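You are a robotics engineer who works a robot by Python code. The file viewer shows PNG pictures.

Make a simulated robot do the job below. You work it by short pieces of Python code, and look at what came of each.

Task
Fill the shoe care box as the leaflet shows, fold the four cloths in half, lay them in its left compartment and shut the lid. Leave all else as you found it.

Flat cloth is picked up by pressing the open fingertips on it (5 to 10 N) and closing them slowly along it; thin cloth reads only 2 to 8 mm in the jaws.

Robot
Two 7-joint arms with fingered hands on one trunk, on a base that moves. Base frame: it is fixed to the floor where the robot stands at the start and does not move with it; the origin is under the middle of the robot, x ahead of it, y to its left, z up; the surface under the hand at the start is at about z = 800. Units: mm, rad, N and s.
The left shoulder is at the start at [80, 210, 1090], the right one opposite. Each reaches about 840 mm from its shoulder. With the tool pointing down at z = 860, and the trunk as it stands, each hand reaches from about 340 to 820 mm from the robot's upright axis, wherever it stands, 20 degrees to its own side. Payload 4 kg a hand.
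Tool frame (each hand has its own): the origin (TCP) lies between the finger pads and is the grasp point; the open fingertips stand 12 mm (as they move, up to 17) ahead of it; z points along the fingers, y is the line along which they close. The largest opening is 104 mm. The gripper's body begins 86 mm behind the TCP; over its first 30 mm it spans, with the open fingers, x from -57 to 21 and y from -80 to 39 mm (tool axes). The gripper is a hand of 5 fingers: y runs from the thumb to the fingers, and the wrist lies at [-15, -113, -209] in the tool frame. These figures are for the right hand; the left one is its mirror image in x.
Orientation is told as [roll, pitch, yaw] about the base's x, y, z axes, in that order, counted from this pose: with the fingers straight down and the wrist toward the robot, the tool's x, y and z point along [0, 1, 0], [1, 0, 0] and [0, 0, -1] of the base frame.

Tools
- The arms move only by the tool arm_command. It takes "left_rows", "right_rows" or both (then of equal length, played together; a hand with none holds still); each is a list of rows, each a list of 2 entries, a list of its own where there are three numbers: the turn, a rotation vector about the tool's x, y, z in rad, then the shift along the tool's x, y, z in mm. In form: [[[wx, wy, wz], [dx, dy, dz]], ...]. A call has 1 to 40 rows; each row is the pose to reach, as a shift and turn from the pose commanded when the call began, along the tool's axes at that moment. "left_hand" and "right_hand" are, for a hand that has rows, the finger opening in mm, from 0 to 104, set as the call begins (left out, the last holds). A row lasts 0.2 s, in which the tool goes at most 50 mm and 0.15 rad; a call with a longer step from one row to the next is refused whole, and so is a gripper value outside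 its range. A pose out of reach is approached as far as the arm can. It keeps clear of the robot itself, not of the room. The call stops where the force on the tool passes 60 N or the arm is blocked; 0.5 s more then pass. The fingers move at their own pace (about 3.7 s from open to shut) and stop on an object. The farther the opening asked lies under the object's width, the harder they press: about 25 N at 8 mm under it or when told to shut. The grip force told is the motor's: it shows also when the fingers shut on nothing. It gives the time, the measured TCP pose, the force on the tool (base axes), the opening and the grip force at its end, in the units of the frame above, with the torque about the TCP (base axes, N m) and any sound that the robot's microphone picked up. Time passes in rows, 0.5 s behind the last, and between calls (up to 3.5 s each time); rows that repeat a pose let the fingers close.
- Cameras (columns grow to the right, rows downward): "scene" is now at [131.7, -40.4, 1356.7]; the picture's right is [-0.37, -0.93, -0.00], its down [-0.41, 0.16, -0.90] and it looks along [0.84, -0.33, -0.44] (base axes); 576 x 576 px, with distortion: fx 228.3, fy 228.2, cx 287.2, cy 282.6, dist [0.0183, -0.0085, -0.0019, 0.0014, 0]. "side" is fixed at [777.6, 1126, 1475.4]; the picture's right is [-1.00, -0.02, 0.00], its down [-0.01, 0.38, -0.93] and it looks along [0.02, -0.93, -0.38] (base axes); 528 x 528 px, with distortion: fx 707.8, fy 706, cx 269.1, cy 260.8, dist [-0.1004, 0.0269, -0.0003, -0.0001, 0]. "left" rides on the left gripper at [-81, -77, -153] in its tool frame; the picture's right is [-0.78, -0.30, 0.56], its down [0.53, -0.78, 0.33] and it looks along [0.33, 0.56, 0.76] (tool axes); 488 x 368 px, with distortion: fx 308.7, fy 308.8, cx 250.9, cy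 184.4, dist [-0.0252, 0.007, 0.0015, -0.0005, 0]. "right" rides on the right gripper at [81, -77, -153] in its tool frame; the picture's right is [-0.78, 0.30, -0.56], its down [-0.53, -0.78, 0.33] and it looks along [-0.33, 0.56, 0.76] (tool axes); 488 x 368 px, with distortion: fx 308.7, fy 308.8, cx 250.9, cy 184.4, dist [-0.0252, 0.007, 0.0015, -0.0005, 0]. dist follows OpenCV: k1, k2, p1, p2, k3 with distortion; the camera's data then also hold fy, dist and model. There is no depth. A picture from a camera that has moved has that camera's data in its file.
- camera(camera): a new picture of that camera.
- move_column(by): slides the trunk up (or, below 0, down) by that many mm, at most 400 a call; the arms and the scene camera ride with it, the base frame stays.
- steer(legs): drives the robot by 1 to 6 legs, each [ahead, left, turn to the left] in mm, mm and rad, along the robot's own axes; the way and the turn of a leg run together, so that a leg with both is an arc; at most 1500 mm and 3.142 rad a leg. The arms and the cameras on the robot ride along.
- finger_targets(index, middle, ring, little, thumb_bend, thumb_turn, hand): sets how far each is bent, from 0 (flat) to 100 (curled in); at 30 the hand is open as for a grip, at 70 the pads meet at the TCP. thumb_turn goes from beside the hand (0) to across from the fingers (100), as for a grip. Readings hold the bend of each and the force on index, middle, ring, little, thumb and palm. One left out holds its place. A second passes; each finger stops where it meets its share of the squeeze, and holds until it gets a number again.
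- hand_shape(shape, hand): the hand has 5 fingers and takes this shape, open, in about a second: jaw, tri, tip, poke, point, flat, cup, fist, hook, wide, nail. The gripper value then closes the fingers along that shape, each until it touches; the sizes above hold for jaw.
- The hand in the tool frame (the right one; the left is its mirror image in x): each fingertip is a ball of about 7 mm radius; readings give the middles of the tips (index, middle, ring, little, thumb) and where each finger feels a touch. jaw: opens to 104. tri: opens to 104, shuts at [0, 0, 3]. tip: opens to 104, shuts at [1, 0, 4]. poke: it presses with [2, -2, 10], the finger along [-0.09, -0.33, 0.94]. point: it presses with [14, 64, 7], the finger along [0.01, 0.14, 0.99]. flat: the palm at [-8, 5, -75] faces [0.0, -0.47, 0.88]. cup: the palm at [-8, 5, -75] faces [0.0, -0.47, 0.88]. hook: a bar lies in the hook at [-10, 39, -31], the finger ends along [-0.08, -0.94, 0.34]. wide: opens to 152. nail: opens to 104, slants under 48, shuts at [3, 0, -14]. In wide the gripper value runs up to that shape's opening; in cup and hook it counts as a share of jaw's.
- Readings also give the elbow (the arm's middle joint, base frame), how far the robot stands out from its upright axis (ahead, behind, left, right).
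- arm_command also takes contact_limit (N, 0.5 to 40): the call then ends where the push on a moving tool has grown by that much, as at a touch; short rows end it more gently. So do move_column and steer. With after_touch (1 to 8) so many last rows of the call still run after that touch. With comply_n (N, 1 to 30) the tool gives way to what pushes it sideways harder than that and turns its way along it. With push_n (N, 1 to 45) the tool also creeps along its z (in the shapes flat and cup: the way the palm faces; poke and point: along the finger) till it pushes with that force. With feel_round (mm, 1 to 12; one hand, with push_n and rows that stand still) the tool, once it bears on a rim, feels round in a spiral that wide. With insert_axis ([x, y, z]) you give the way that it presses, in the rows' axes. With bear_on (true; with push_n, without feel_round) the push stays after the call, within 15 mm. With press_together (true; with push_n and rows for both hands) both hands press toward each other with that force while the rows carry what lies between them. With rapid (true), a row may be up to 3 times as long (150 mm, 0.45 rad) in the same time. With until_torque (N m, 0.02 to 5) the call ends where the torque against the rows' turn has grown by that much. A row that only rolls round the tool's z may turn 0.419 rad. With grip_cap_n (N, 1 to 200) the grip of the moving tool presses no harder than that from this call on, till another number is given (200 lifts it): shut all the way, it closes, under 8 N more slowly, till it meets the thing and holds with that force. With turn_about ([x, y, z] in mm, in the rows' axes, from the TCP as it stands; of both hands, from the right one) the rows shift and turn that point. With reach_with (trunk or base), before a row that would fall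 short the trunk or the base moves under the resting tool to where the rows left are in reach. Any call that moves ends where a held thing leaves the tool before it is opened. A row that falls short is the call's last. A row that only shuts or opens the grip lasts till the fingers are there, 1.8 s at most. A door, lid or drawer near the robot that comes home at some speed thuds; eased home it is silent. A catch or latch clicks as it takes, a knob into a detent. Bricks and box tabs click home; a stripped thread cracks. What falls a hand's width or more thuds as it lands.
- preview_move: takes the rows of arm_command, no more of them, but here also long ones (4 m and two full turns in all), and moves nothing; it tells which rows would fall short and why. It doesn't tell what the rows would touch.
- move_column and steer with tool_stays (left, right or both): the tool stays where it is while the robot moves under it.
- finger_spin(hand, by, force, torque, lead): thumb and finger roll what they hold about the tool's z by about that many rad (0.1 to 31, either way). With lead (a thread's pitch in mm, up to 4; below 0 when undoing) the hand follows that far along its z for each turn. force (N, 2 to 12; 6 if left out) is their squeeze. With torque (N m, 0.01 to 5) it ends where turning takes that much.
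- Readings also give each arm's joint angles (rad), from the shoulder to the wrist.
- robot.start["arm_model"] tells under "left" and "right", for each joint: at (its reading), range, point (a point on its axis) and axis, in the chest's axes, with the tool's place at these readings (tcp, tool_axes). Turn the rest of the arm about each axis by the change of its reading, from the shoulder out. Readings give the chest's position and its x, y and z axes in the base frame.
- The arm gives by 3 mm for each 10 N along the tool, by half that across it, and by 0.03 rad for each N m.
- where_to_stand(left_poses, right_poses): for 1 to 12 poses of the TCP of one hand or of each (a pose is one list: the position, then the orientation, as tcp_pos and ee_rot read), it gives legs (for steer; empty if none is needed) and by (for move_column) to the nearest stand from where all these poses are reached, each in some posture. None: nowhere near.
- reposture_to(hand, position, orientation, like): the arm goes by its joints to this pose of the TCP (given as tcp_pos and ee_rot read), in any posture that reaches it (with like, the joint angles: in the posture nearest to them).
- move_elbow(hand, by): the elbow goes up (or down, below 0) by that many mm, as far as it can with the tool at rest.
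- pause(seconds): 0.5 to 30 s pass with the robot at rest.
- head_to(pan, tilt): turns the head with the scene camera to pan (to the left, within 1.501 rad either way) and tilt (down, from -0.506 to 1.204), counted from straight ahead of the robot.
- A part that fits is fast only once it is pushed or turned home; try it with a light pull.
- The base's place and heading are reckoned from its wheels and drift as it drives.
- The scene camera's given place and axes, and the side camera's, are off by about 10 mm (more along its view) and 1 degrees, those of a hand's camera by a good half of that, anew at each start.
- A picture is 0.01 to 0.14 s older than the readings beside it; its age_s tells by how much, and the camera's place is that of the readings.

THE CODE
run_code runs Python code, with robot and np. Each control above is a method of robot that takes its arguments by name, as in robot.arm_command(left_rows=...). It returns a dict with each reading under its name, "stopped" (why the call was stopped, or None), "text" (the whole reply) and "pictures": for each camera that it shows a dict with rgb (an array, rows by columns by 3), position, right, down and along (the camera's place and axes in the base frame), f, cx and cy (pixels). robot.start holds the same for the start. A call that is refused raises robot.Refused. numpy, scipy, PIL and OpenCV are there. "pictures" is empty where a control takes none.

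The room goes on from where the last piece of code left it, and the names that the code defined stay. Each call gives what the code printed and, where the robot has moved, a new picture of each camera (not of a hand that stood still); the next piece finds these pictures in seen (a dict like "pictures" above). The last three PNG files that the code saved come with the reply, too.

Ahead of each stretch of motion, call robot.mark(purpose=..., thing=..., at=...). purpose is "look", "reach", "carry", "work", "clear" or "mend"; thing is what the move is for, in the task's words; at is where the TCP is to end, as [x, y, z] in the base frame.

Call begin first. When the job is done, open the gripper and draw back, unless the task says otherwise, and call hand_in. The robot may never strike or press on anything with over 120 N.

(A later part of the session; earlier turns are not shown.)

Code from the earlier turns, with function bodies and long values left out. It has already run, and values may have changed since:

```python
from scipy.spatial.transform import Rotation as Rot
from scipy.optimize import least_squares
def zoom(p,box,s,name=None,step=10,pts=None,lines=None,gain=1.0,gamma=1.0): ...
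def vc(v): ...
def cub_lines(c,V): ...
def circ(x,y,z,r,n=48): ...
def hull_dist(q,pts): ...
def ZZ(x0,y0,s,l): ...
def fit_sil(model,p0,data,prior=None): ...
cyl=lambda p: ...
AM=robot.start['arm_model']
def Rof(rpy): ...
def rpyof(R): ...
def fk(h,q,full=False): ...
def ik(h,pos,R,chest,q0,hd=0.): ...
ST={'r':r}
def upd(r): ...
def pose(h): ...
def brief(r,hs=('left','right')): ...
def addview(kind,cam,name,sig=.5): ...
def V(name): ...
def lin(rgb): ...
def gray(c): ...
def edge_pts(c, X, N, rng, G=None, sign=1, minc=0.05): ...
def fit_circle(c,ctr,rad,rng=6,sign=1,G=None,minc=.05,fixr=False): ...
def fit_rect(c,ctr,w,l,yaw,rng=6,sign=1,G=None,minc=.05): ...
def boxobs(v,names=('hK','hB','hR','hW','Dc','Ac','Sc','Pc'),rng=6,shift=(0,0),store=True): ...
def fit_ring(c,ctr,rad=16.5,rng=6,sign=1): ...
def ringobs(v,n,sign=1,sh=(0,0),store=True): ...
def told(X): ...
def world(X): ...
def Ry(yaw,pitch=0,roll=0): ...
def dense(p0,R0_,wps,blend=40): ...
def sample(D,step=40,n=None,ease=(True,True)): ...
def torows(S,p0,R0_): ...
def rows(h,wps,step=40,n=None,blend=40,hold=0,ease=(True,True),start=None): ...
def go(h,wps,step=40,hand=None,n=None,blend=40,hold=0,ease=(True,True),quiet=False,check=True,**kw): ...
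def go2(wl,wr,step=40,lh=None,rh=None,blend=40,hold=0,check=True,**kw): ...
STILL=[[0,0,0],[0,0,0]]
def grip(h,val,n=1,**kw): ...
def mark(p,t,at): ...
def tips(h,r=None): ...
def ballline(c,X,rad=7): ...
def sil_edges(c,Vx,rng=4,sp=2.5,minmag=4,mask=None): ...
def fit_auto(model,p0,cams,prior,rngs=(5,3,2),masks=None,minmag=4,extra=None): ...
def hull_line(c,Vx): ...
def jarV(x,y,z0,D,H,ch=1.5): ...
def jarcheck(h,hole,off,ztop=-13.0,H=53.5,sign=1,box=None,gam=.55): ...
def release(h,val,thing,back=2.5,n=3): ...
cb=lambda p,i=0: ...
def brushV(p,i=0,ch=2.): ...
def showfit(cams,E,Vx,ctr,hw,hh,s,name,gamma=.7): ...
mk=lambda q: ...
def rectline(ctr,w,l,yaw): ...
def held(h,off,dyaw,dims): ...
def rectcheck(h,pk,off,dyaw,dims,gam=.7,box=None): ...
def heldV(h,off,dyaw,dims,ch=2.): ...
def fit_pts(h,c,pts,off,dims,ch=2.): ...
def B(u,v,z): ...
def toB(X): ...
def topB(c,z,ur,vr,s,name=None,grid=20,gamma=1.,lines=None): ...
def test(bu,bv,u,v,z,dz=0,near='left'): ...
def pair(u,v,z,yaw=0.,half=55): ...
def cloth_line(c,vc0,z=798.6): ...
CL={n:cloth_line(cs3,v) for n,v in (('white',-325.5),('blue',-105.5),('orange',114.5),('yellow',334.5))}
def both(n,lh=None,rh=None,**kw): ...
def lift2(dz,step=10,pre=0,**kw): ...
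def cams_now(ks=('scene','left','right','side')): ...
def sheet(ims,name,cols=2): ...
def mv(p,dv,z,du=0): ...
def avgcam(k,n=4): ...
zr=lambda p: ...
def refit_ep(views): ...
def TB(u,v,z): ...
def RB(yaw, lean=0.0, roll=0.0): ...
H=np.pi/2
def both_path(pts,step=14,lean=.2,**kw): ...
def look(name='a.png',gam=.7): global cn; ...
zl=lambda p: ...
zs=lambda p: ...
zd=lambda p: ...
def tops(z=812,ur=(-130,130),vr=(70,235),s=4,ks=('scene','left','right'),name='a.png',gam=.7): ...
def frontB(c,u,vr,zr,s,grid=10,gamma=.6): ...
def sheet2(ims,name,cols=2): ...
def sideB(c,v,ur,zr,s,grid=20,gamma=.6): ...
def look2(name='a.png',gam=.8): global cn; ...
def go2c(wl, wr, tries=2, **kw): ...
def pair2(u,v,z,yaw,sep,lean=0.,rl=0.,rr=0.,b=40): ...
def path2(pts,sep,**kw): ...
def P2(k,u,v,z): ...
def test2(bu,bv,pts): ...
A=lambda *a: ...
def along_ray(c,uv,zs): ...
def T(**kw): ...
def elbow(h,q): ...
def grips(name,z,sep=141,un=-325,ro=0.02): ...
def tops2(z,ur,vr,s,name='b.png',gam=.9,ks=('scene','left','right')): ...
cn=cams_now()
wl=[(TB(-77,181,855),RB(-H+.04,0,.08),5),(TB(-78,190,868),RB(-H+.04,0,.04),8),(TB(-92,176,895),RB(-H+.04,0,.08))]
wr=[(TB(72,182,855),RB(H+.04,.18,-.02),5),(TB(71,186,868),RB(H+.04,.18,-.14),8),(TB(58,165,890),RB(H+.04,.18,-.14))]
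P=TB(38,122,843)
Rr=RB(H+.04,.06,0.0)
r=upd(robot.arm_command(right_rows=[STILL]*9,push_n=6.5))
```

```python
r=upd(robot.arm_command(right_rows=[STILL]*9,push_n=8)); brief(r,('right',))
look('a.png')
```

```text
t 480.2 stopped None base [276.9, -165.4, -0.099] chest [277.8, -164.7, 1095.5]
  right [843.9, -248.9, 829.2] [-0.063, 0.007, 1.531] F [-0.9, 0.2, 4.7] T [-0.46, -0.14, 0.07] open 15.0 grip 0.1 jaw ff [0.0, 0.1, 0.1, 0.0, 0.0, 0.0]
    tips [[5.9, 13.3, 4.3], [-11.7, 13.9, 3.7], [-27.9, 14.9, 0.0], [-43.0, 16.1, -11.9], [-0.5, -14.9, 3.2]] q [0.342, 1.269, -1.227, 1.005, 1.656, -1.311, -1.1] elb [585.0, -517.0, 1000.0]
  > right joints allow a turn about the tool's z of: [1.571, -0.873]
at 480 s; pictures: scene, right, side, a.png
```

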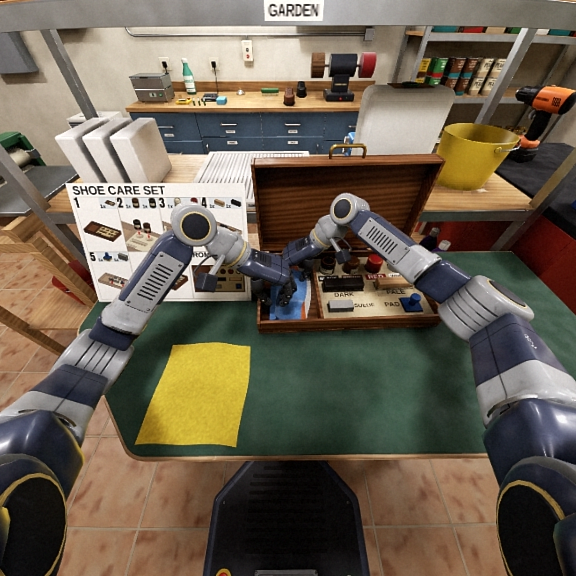

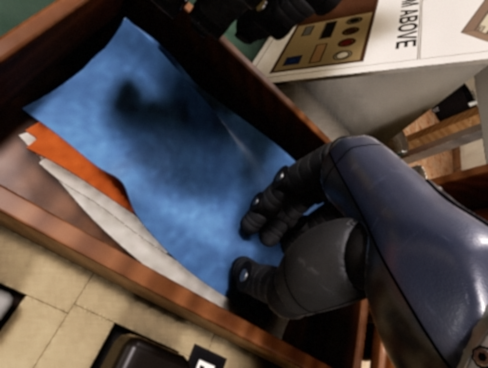

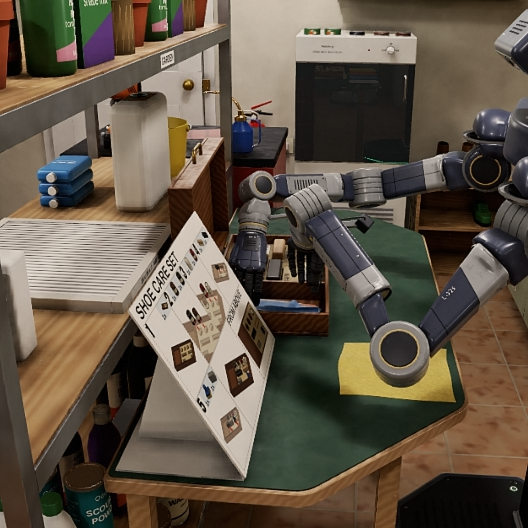

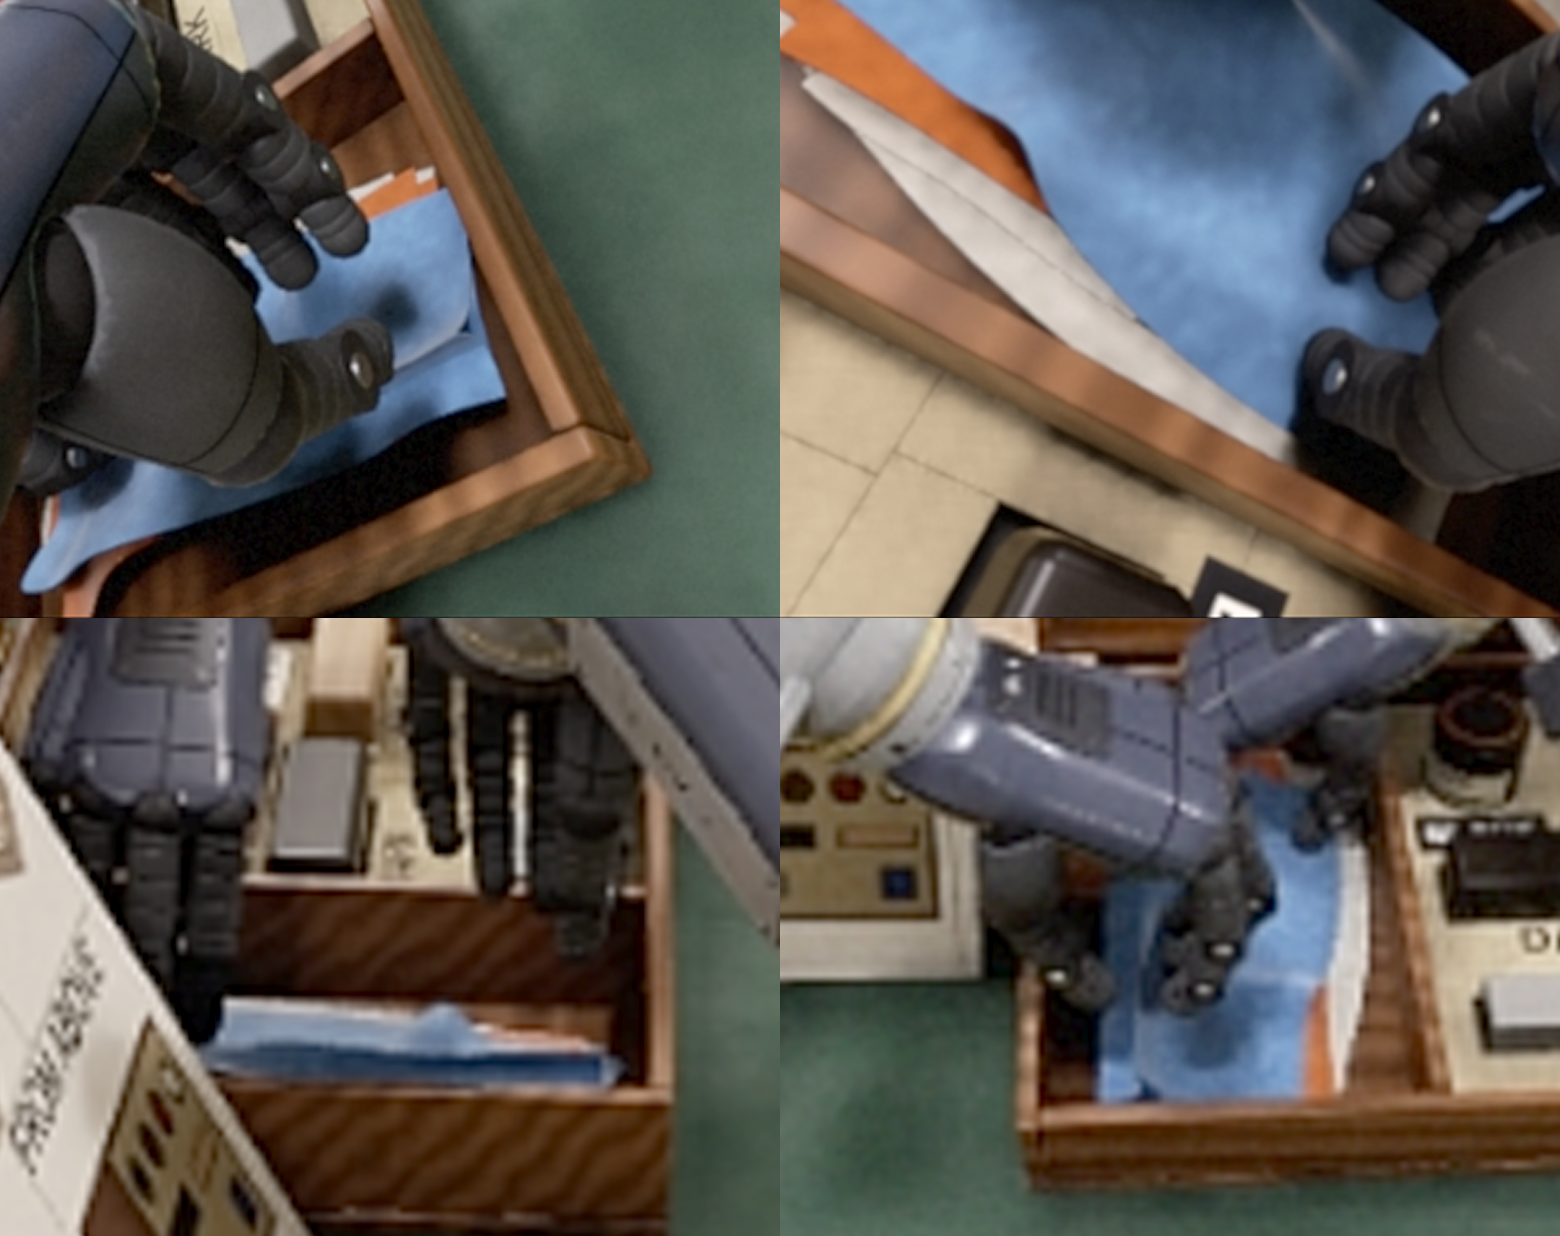

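```python
p,R=pose('right')
d=TB(38+9,122+22,829)-TB(38,122,829); dl=R.T@d
rr=[STILL]*4+[[[0,0,0],list(dl*s)] for s in (0.1,0.28,0.5,0.72,0.9,1.0)]
r=upd(robot.arm_command(right_rows=rr,push_n=7.5)); brief(r,('right',))
look('a.png'); tops2(818,(-130,130),(40,235),3)
```

```text
t 482.7 stopped None base [276.8, -165.4, -0.099] chest [277.2, -164.8, 1095.6]
  right [855.5, -228.5, 824.0] [-0.063, 0.007, 1.529] F [-2.0, -2.6, 6.3] T [0.04, -0.23, 0.12] open 14.6 grip 0.0 jaw ff [0.1, 0.1, 0.1, 0.0, 0.1, 0.0]
    tips [[5.6, 11.6, 3.3], [-11.7, 13.9, 3.7], [-27.9, 14.9, 0.0], [-43.0, 16.1, -11.9], [-0.5, -14.9, 3.2]] q [0.26, 1.274, -1.213, 0.916, 1.649, -1.292, -1.114] elb [596.0, -497.0, 1001.0]
  > right joints allow a turn about the tool's z of: [1.396, -0.698]
at 483 s; pictures: scene, right, side, a.png, b.png
```

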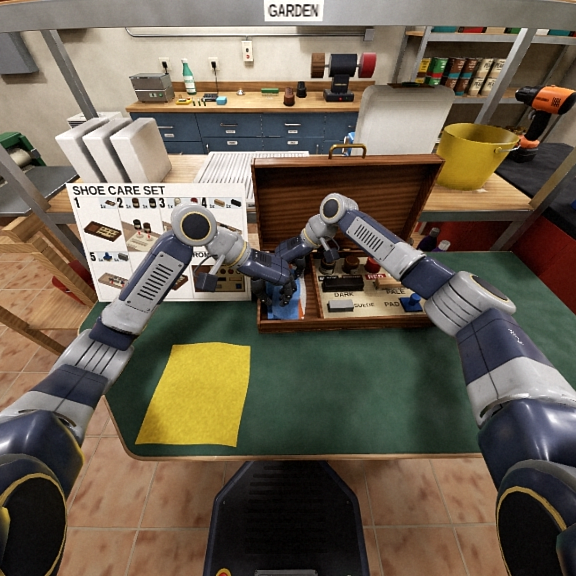

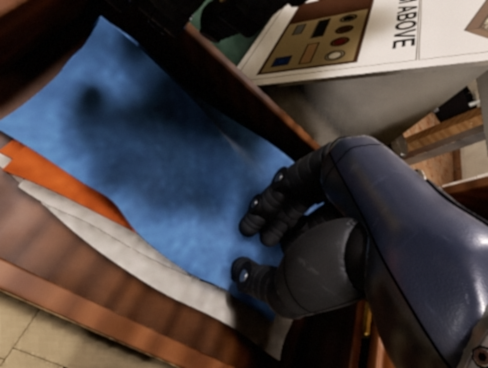

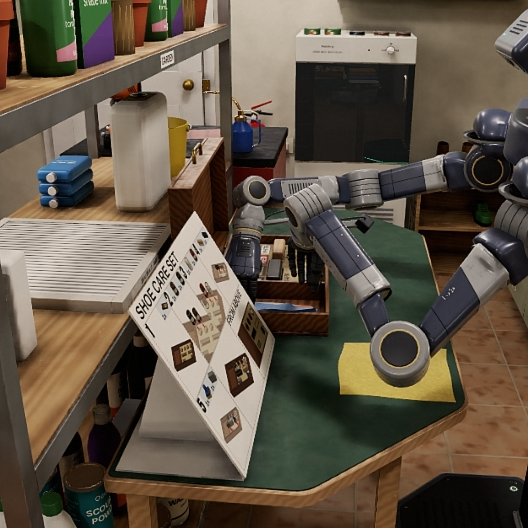

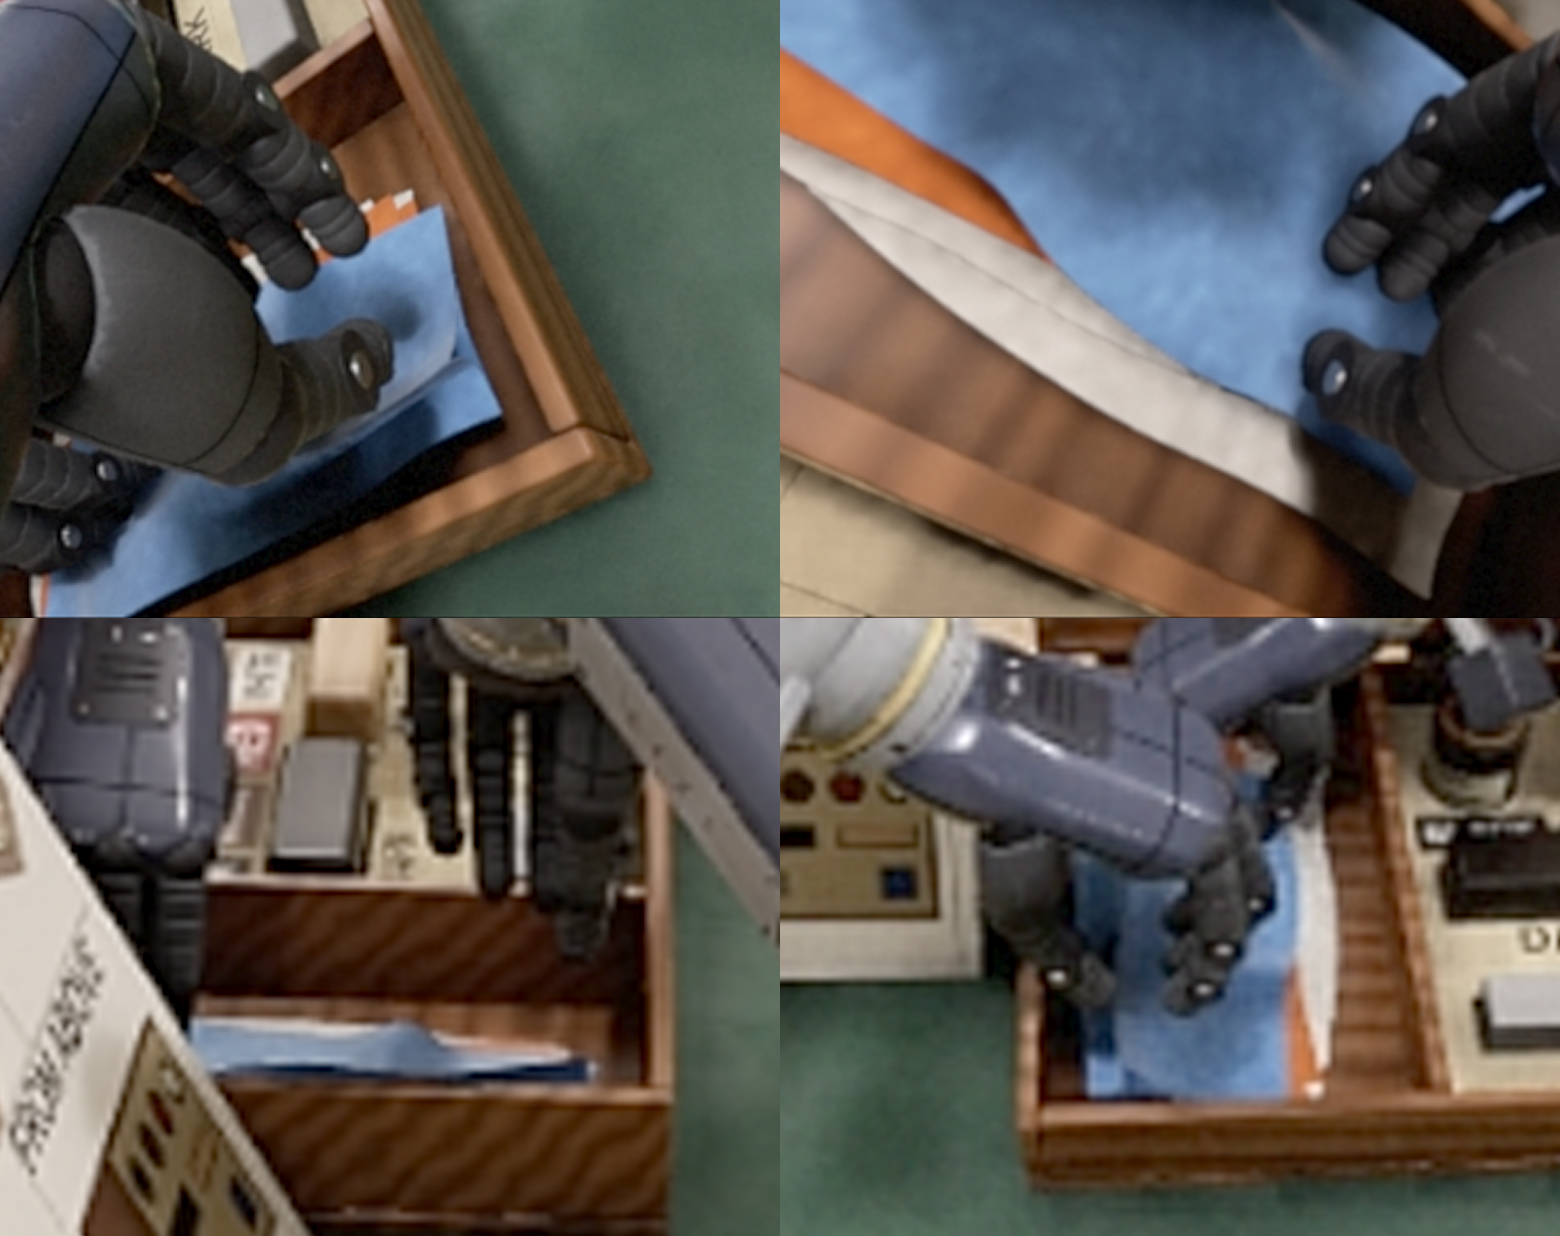

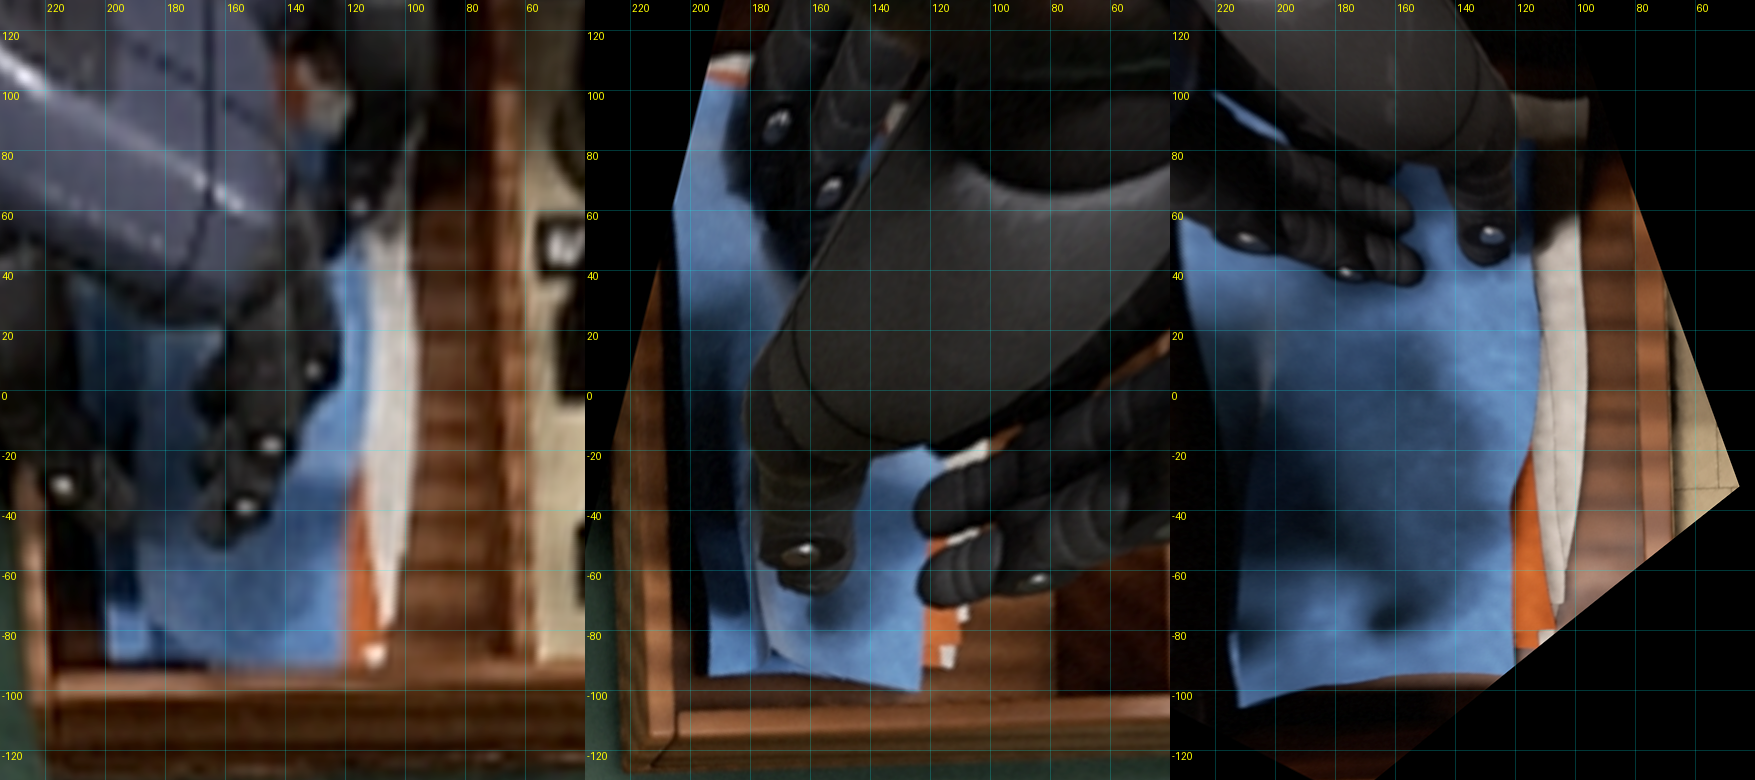

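```python
mark('clear','blue cloth',TB(45,138,895))
r=go('right',[(TB(47,144,850),RB(H+.04,.06,0),10),(TB(48,140,895),RB(H+.04,.1,-0.05))],step=20)
look('a.png'); tops2(818,(-130,130),(40,235),3)
```

```text
rows 6
t 484.3 stopped None base [276.9, -165.4, -0.099] chest [277.9, -164.6, 1096.9]
  right [855.7, -231.9, 893.3] [-0.094, -0.044, 1.522] F [-0.1, -0.2, 2.5] T [-0.13, -0.11, 0.07] open 15.2 grip 0.1 jaw ff [0.1, 0.0, 0.1, 0.1, 0.1, 0.0]
    tips [[5.7, 14.9, 4.7], [-11.7, 13.9, 3.7], [-27.9, 14.9, 0.0], [-43.0, 16.1, -11.9], [-0.5, -14.9, 3.2]] q [0.307, 1.358, -1.15, 0.998, 1.691, -1.349, -1.045] elb [596.0, -511.0, 1026.0]
  > right joints allow a turn about the tool's z of: [3.491, -0.873]
at 484 s; pictures: scene, right, side, a.png, b.png
```

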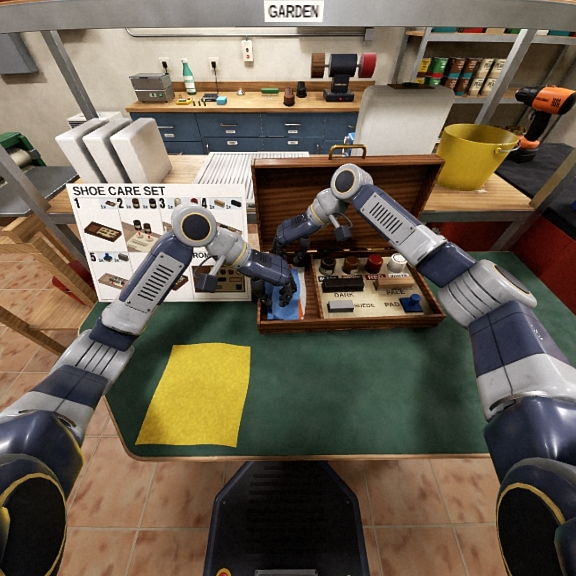

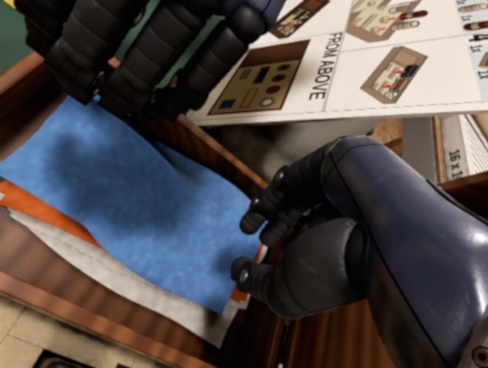

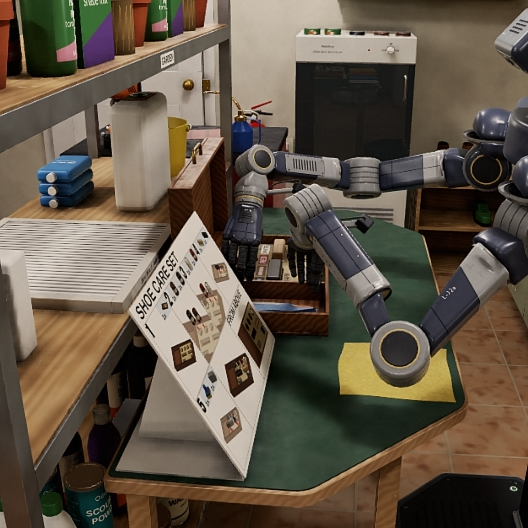

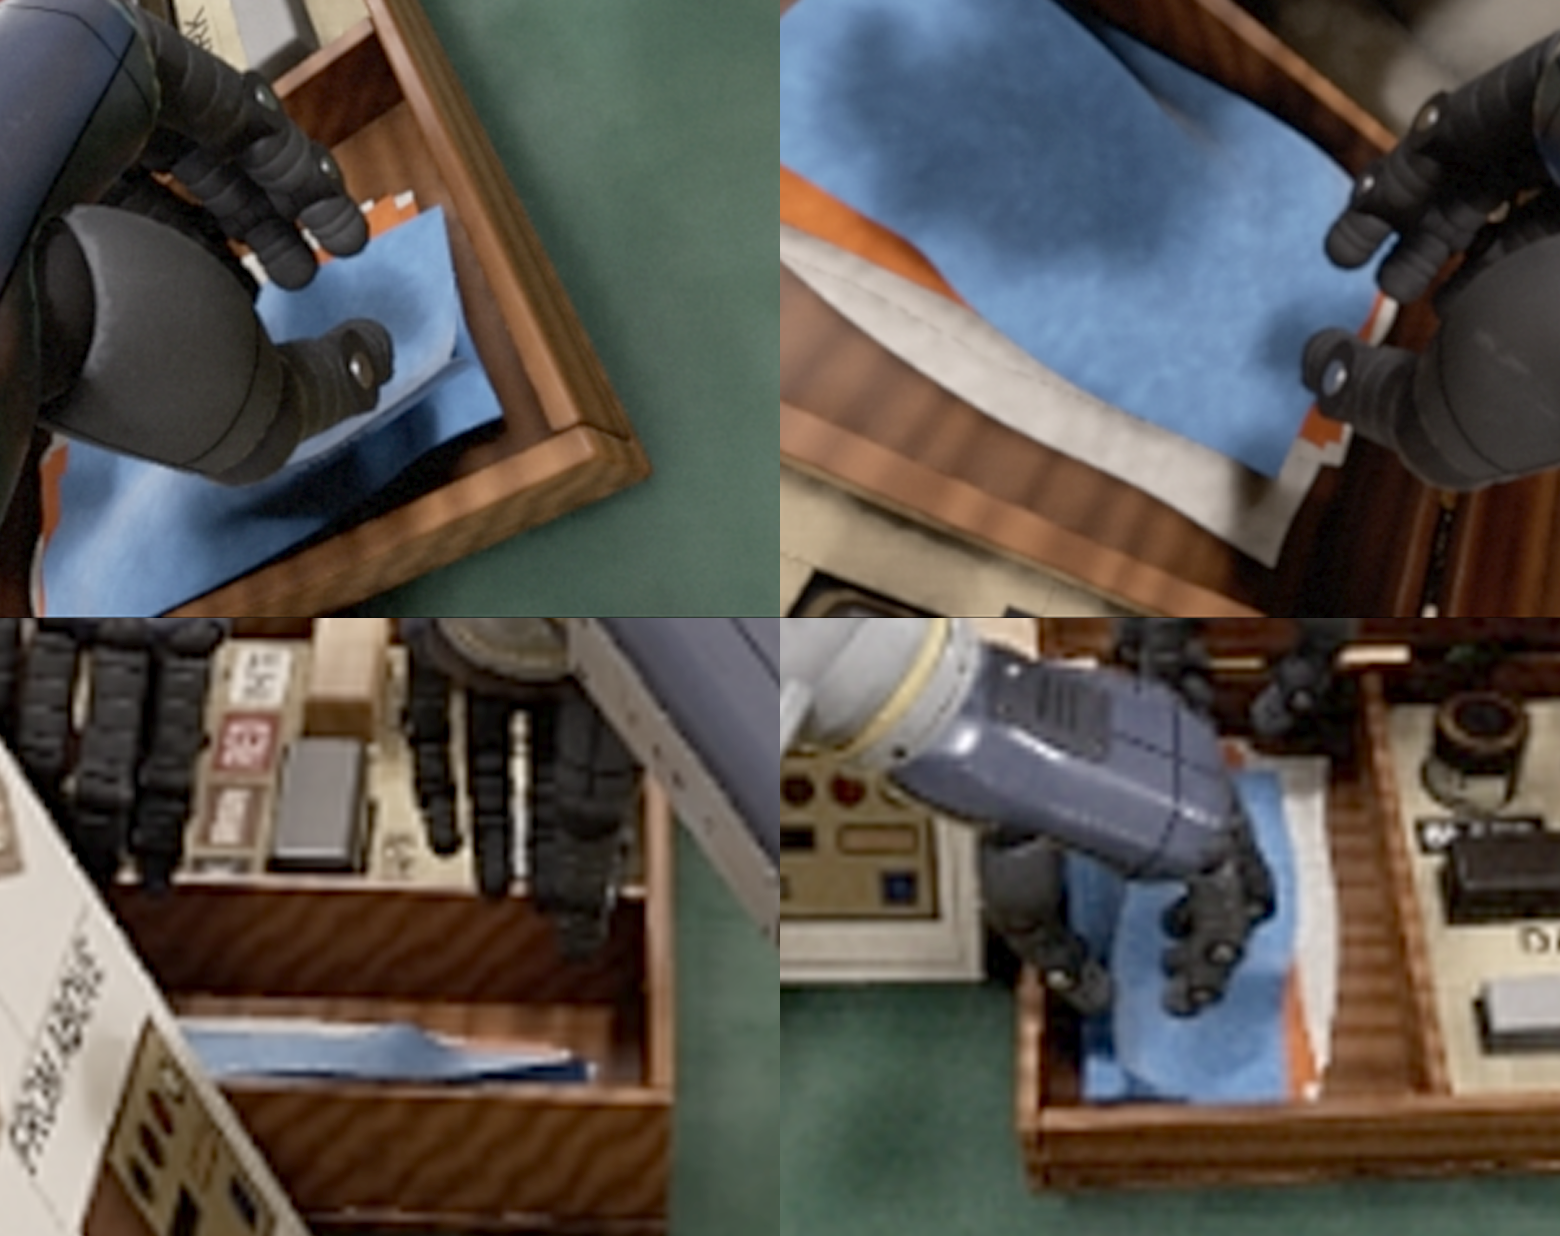

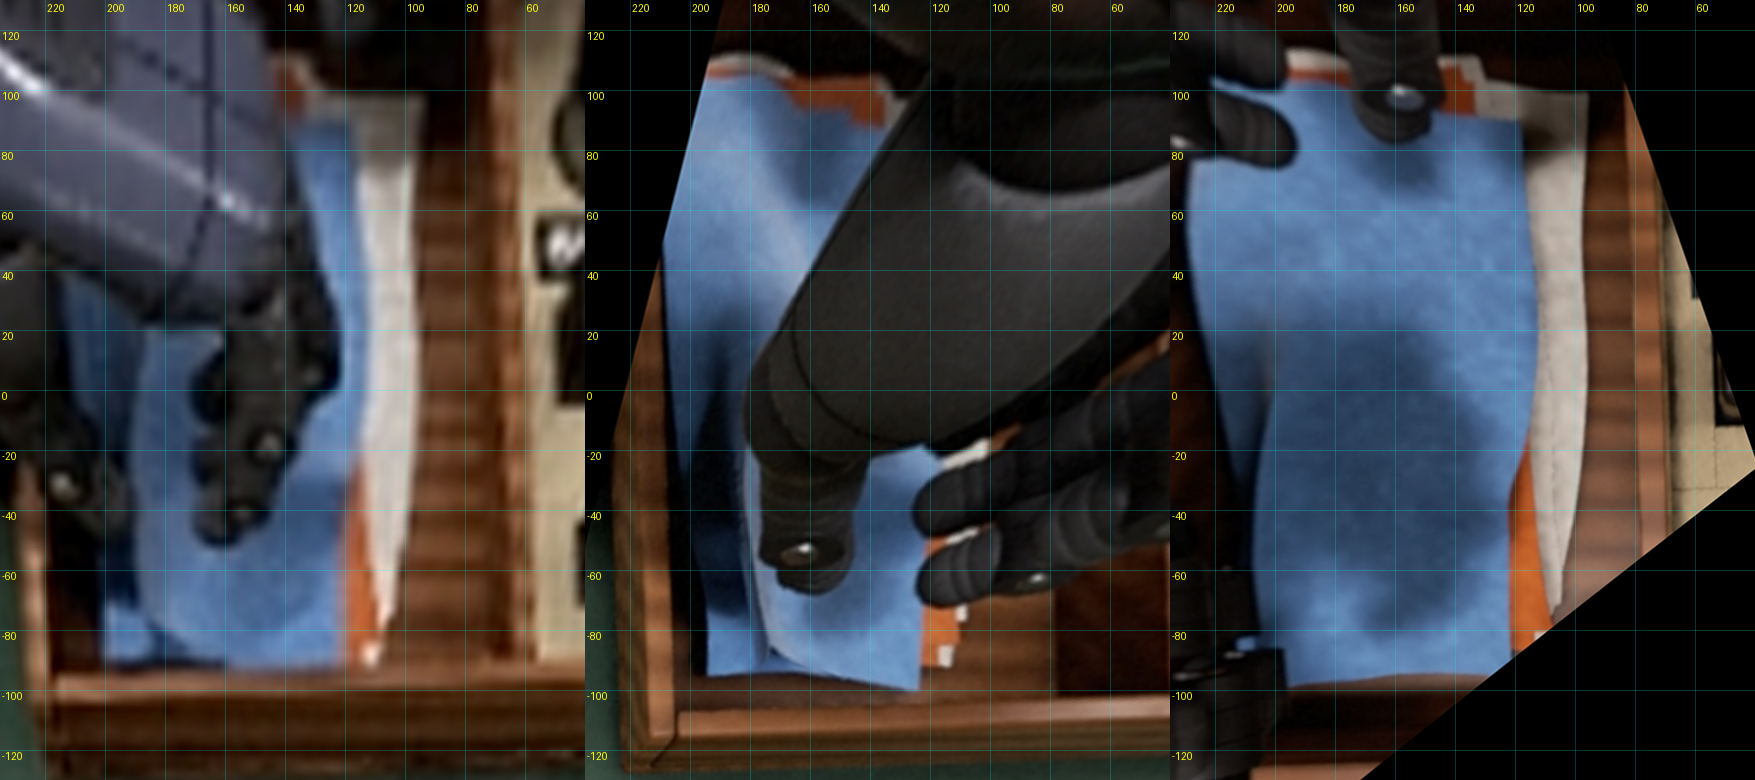

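```python
sheet2([zoom(cn['right'],(170,230,290,350),7,step=0,gamma=.6),zoom(cn['left'],(130,250,250,368),7,step=0,gamma=.6)],'a.png')
print(CL)
```

```text
{'white': (np.float64(-328.31841610831054), np.float64(-0.054054523345529425), np.float64(190.94664299054705), np.float64(0.9890307227250218)), 'blue': (-105.6, -0.054), 'orange': (114.7, -0.055), 'yellow': (np.float64(332.2463575014445), np.float64(-0.05921236562978776), np.float64(190.31181694441386), np.float64(0.9965864135004238))}
at 484 s; pictures: a.png
```

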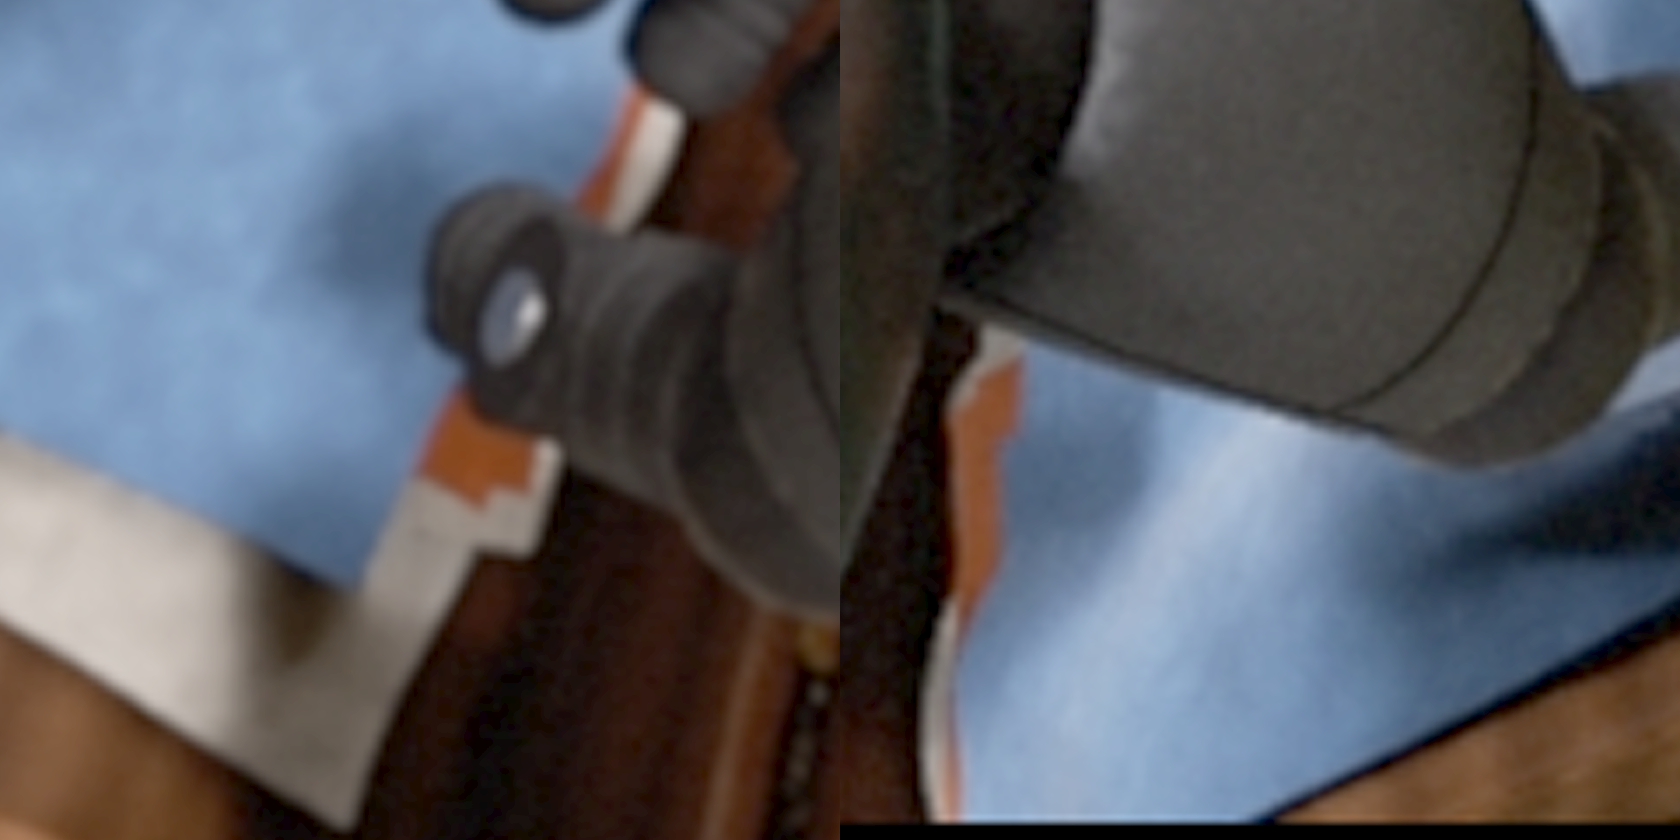

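```python
cn=cams_now()
tops2(799.5,(-375,-120),(215,455),2.6,ks=('scene','side'))
gl,gr=grips('yellow',850,sep=154,un=-325)
wl=[(TB(-150,200,910),RB(-H+.0,0,.05),40),gl]
wr=[(TB(-20,160,910),RB(H+.0,.06,-.05),40),(TB(-90,230,900),RB(H-.03,.04,-.03),40),gr]
n=max(len(rows('left',wl,35)),len(rows('right',wr,35)))
print(robot.preview_move(left_rows=rows('left',wl,n=n),right_rows=rows('right',wr,n=n))['text'])
```

```text
every row is in reach
left fingertips at the last pose, as now bent (base frame): [[492.0, -19.0, 845.0], [509.0, -21.0, 845.0], [525.0, -24.0, 849.0], [540.0, -27.0, 861.0], [502.0, 9.0, 845.0]]
right fingertips at the last pose, as now bent (base frame): [[648.0, -12.0, 846.0], [665.0, -15.0, 846.0], [682.0, -16.0, 850.0], [697.0, -18.0, 862.0], [650.0, -42.0, 846.0]]
at 484 s; pictures: scene, side, b.png
```

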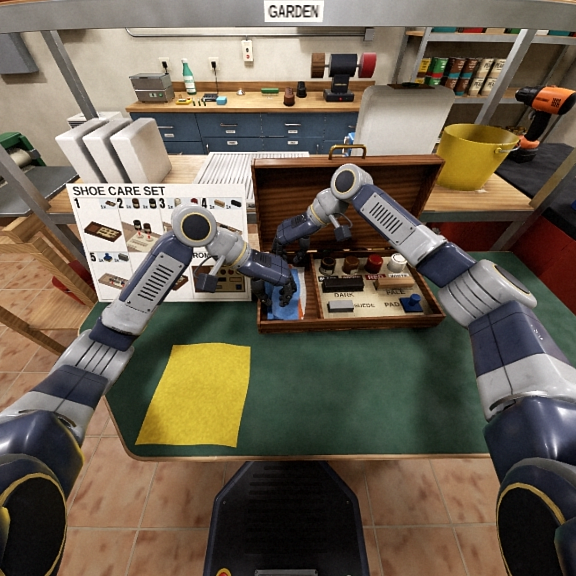

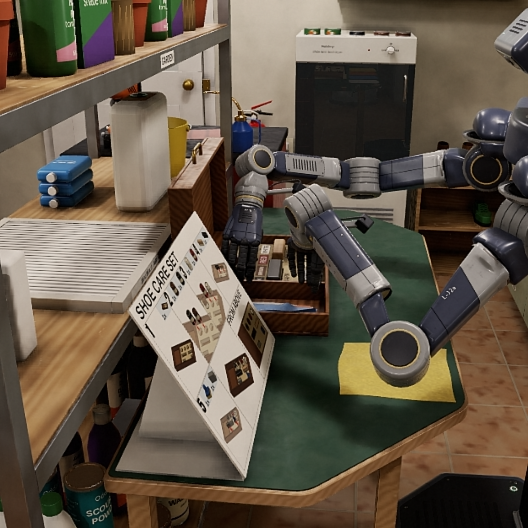

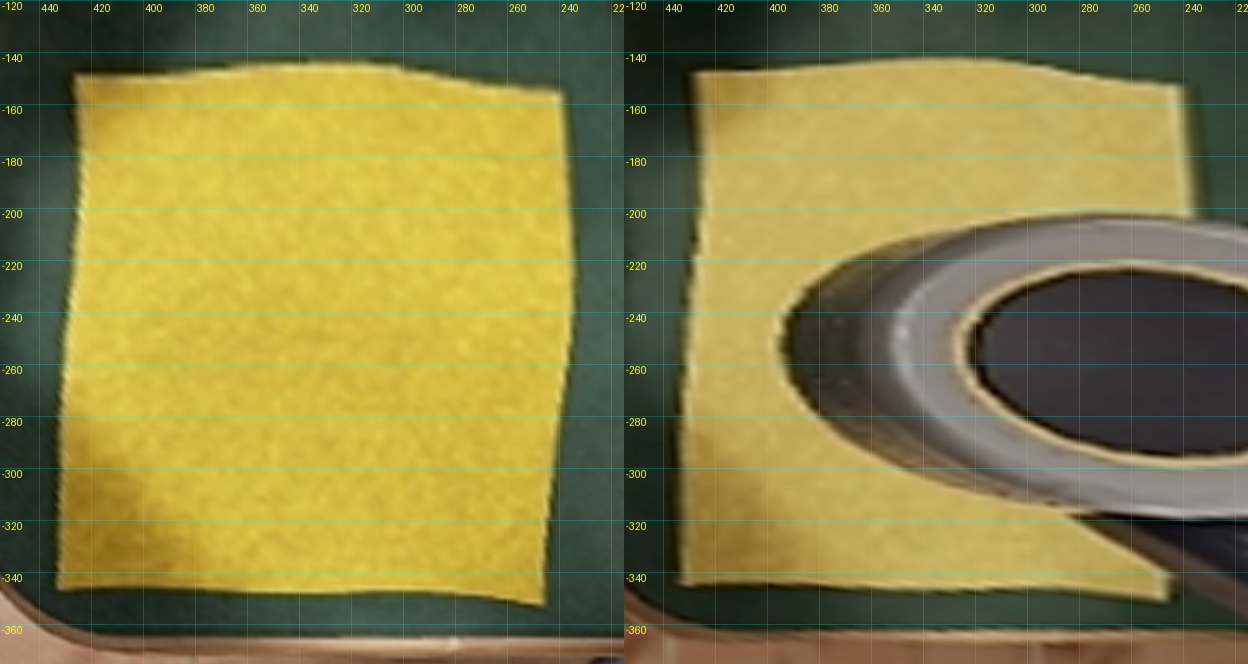

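```python
r=ST['r']; chest=np.array(r['chest position'],float); hd=r['robot x, y, heading'][2]
print(AM['left']['range'])
for h,W in (('left',[(TB(-92,176,895),RB(-H,0,.05)),(TB(-150,200,910),RB(-H,0,.05)),(TB(-240,270,880),RB(-H-.03,0,.03)),(TB(-325,339,850),RB(-H-.055,0,.02)),(TB(-325,339,812),RB(-H-.055,0,.02)),(TB(-325,339,945),RB(-H-.055,0,.02))]),
            ('right',[(TB(48,140,893),RB(H+.04,.1,-.05)),(TB(-20,160,910),RB(H,.06,-.05)),(TB(-90,230,900),RB(H-.03,.04,-.03)),(TB(-170,331,850),RB(H-.055,.02,-.02)),(TB(-170,331,812),RB(H-.055,.02,-.02)),(TB(-170,331,945),RB(H-.055,.02,-.02))])):
    q=np.array(r[h+'_joint angles'],float)
    for P,R in W:
        q,e=ik(h,P,R,chest,q,hd); print(h,np.round(q,2),round(e,1),np.round(toB(world(elbow(h,q)))))
# family of left postures at the pinch pose
def ik2(h,pos,R,q0,q2):
    Rc=Rot.from_rotvec([0,0,hd]).as_matrix(); p=Rc.T@(np.array(pos)-chest); Rr=Rc.T@R
    rg=np.array(AM[h]['range'])
    def f(q):
        a,b=fk(h,q); return np.concatenate([a-p,200*Rot.from_matrix(b@Rr.T).as_rotvec(),[50*(q[2]-q2)]])
    s=least_squares(f,np.clip(q0,rg[:,0]+.01,rg[:,1]-.01),bounds=(rg[:,0],rg[:,1])); return s.x,np.linalg.norm(s.fun[:6])
q=np.array(r['left_joint angles'],float)
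for q2 in np.arange(-2.2,0.3,.25):
    qq,e=ik2('left',TB(-325,339,812),RB(-H-.055,0,.02),q,q2); print(np.round(qq,2),round(e,1),np.round(toB(world(elbow('left',qq)))))
```

```text
[[-1.8675, 1.8675], [-1.15192, 2.16421], [-2.56563, 2.56563], [0.03491, 2.56563], [-2.86234, 2.86234], [-2.00713, 2.00713], [-3.00197, 3.00197]]
left [ 0.6  1.2 -1.2  1.6  1.6 -1.4 -0.6] 0.0 [-227.  535.  987.]
left [ 0.8  1.3 -1.3  1.9  1.7 -1.3 -0.5] 0.0 [-256.  579. 1010.]
left [ 1.2  1.2 -1.5  2.2  1.8 -1.3 -0.6] 0.0 [-364.  640. 1002.]
left [ 1.8  1.5 -1.8  2.4  1.9 -1.1 -1.1] 0.0 [-523.  661. 1073.]
left [ 1.7  1.6 -2.   2.4  1.9 -0.9 -1.2] 0.0 [-500.  666. 1106.]
left [ 1.6  1.3 -1.1  2.4  2.2 -1.6 -0.7] 0.0 [-477.  656. 1009.]
right [ 0.3  1.3 -1.1  1.   1.7 -1.4 -1.1] 0.0 [-188. -155. 1021.]
right [ 0.4  1.3 -1.2  1.3  1.7 -1.3 -0.8] 0.0 [-201. -183. 1018.]
right [ 0.3  1.3 -1.2  1.5  1.5 -1.2 -0.4] 0.0 [-190. -157. 1014.]
right [ 0.   1.2 -1.3  1.6  1.2 -1.1 -0.1] 0.0 [-181.  -79.  986.]
right [ 0.   1.1 -1.4  1.5  1.1 -1.1 -0.1] 0.0 [-195.  -80.  957.]
right [-0.   1.4 -1.2  1.6  1.4 -1.3 -0. ] 0.0 [-164.  -67. 1042.]
[ 1.5  1.9 -2.2  2.4  2.2 -0.6 -1.4] 0.0 [-447.  654. 1194.]
[ 1.8  1.4 -1.9  2.4  1.8 -1.1 -1.1] 0.0 [-528.  655. 1041.]
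[ 1.9  1.  -1.8  2.4  1.6 -1.5 -1.1] 4.4 [-542.  609.  939.]
[ 1.9  0.5 -1.6  2.3  1.4 -2.  -1. ] 13.2 [-514.  511.  839.]
[ 1.9  0.5 -1.6  2.3  1.4 -2.  -1.1] 14.0 [-514.  512.  840.]
[ 1.9  0.6 -1.6  2.3  1.4 -2.  -1. ] 16.0 [-513.  514.  841.]
[ 1.8  0.6 -1.5  2.3  1.4 -2.  -1. ] 20.2 [-506.  519.  842.]
[ 1.8  0.6 -1.5  2.3  1.5 -2.  -1. ] 24.2 [-499.  524.  843.]
[ 1.7  0.6 -1.5  2.3  1.5 -2.  -1. ] 28.0 [-493.  527.  844.]
[ 1.7  0.6 -1.4  2.3  1.5 -2.  -0.9] 31.6 [-487.  530.  845.]
at 484 s; pictures: none, as the robot has not moved
```

```python
from scipy.spatial.transform import Slerp
def simpath(h,q,W,n=15):
    Rc=Rot.from_rotvec([0,0,hd]).as_matrix(); rg=np.array(AM[h]['range']); out=[]
    p0,R0=fk(h,q)
    for P,R in W:
        p1=Rc.T@(np.array(P)-chest); R1=Rc.T@R; sl=Slerp([0,1],Rot.from_matrix([R0,R1]))
        for s in np.linspace(0,1,n+1)[1:]:
            p=p0+(p1-p0)*s; Rr=sl(s).as_matrix(); qa=q.copy()
            def f(q):
                a,b=fk(h,q); return np.concatenate([a-p,200*Rot.from_matrix(b@Rr.T).as_rotvec(),2*(q-qa)])
            o=least_squares(f,np.clip(q,rg[:,0]+.051,rg[:,1]-.051),bounds=(rg[:,0]+.05,rg[:,1]-.05)); q=o.x
        out.append((q.copy(),np.linalg.norm(o.fun[:6]))); p0,R0=p1,R1
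        print(np.round(toB(world(P))),np.round(q,2).tolist(),round(out[-1][1],1),np.round(toB(world(elbow(h,q)))))
    return q
simpath('left',np.array([0.049,1.108,-0.803,1.412,1.4,-1.23,-0.499]),[(np.array([730.1,-242.7,875.6]),Rof([-0.016,-0.26,-1.606]))])
q=np.array(ST['r']['left_joint angles'],float)
_=simpath('left',q,[(TB(-150,200,915),RB(-H,0,.05)),(TB(-200,240,905),RB(-H-.02,0,.04)),(TB(-250,280,890),RB(-H-.03,0,.03)),(TB(-325,339,850),RB(-H-.055,0,.02)),(TB(-325,339,812),RB(-H-.055,0,.02))])
```

```text
[-76. 119. 876.] [0.38, 0.87, -0.9, 1.55, 1.37, -1.39, -0.7] 0.0 [-251.  463.  894.]
[-150.  200.  915.] [0.57, 0.96, -0.91, 1.88, 1.43, -1.69, -0.49] 0.0 [-258.  507.  914.]
[-200.  240.  905.] [0.75, 0.84, -0.93, 2.08, 1.47, -1.8, -0.5] 0.0 [-303.  526.  888.]
[-250.  280.  890.] [0.99, 0.69, -0.97, 2.25, 1.51, -1.93, -0.57] 0.0 [-363.  529.  858.]
[-325.  339.  850.] [1.81, 0.65, -1.47, 2.41, 1.59, -1.96, -0.94] 0.0 [-511.  540.  856.]
[-325.  339.  812.] [1.82, 1.27, -1.92, 2.37, 1.7, -1.22, -1.11] 0.0 [-537.  645. 1013.]
at 484 s; pictures: none, as the robot has not moved
```

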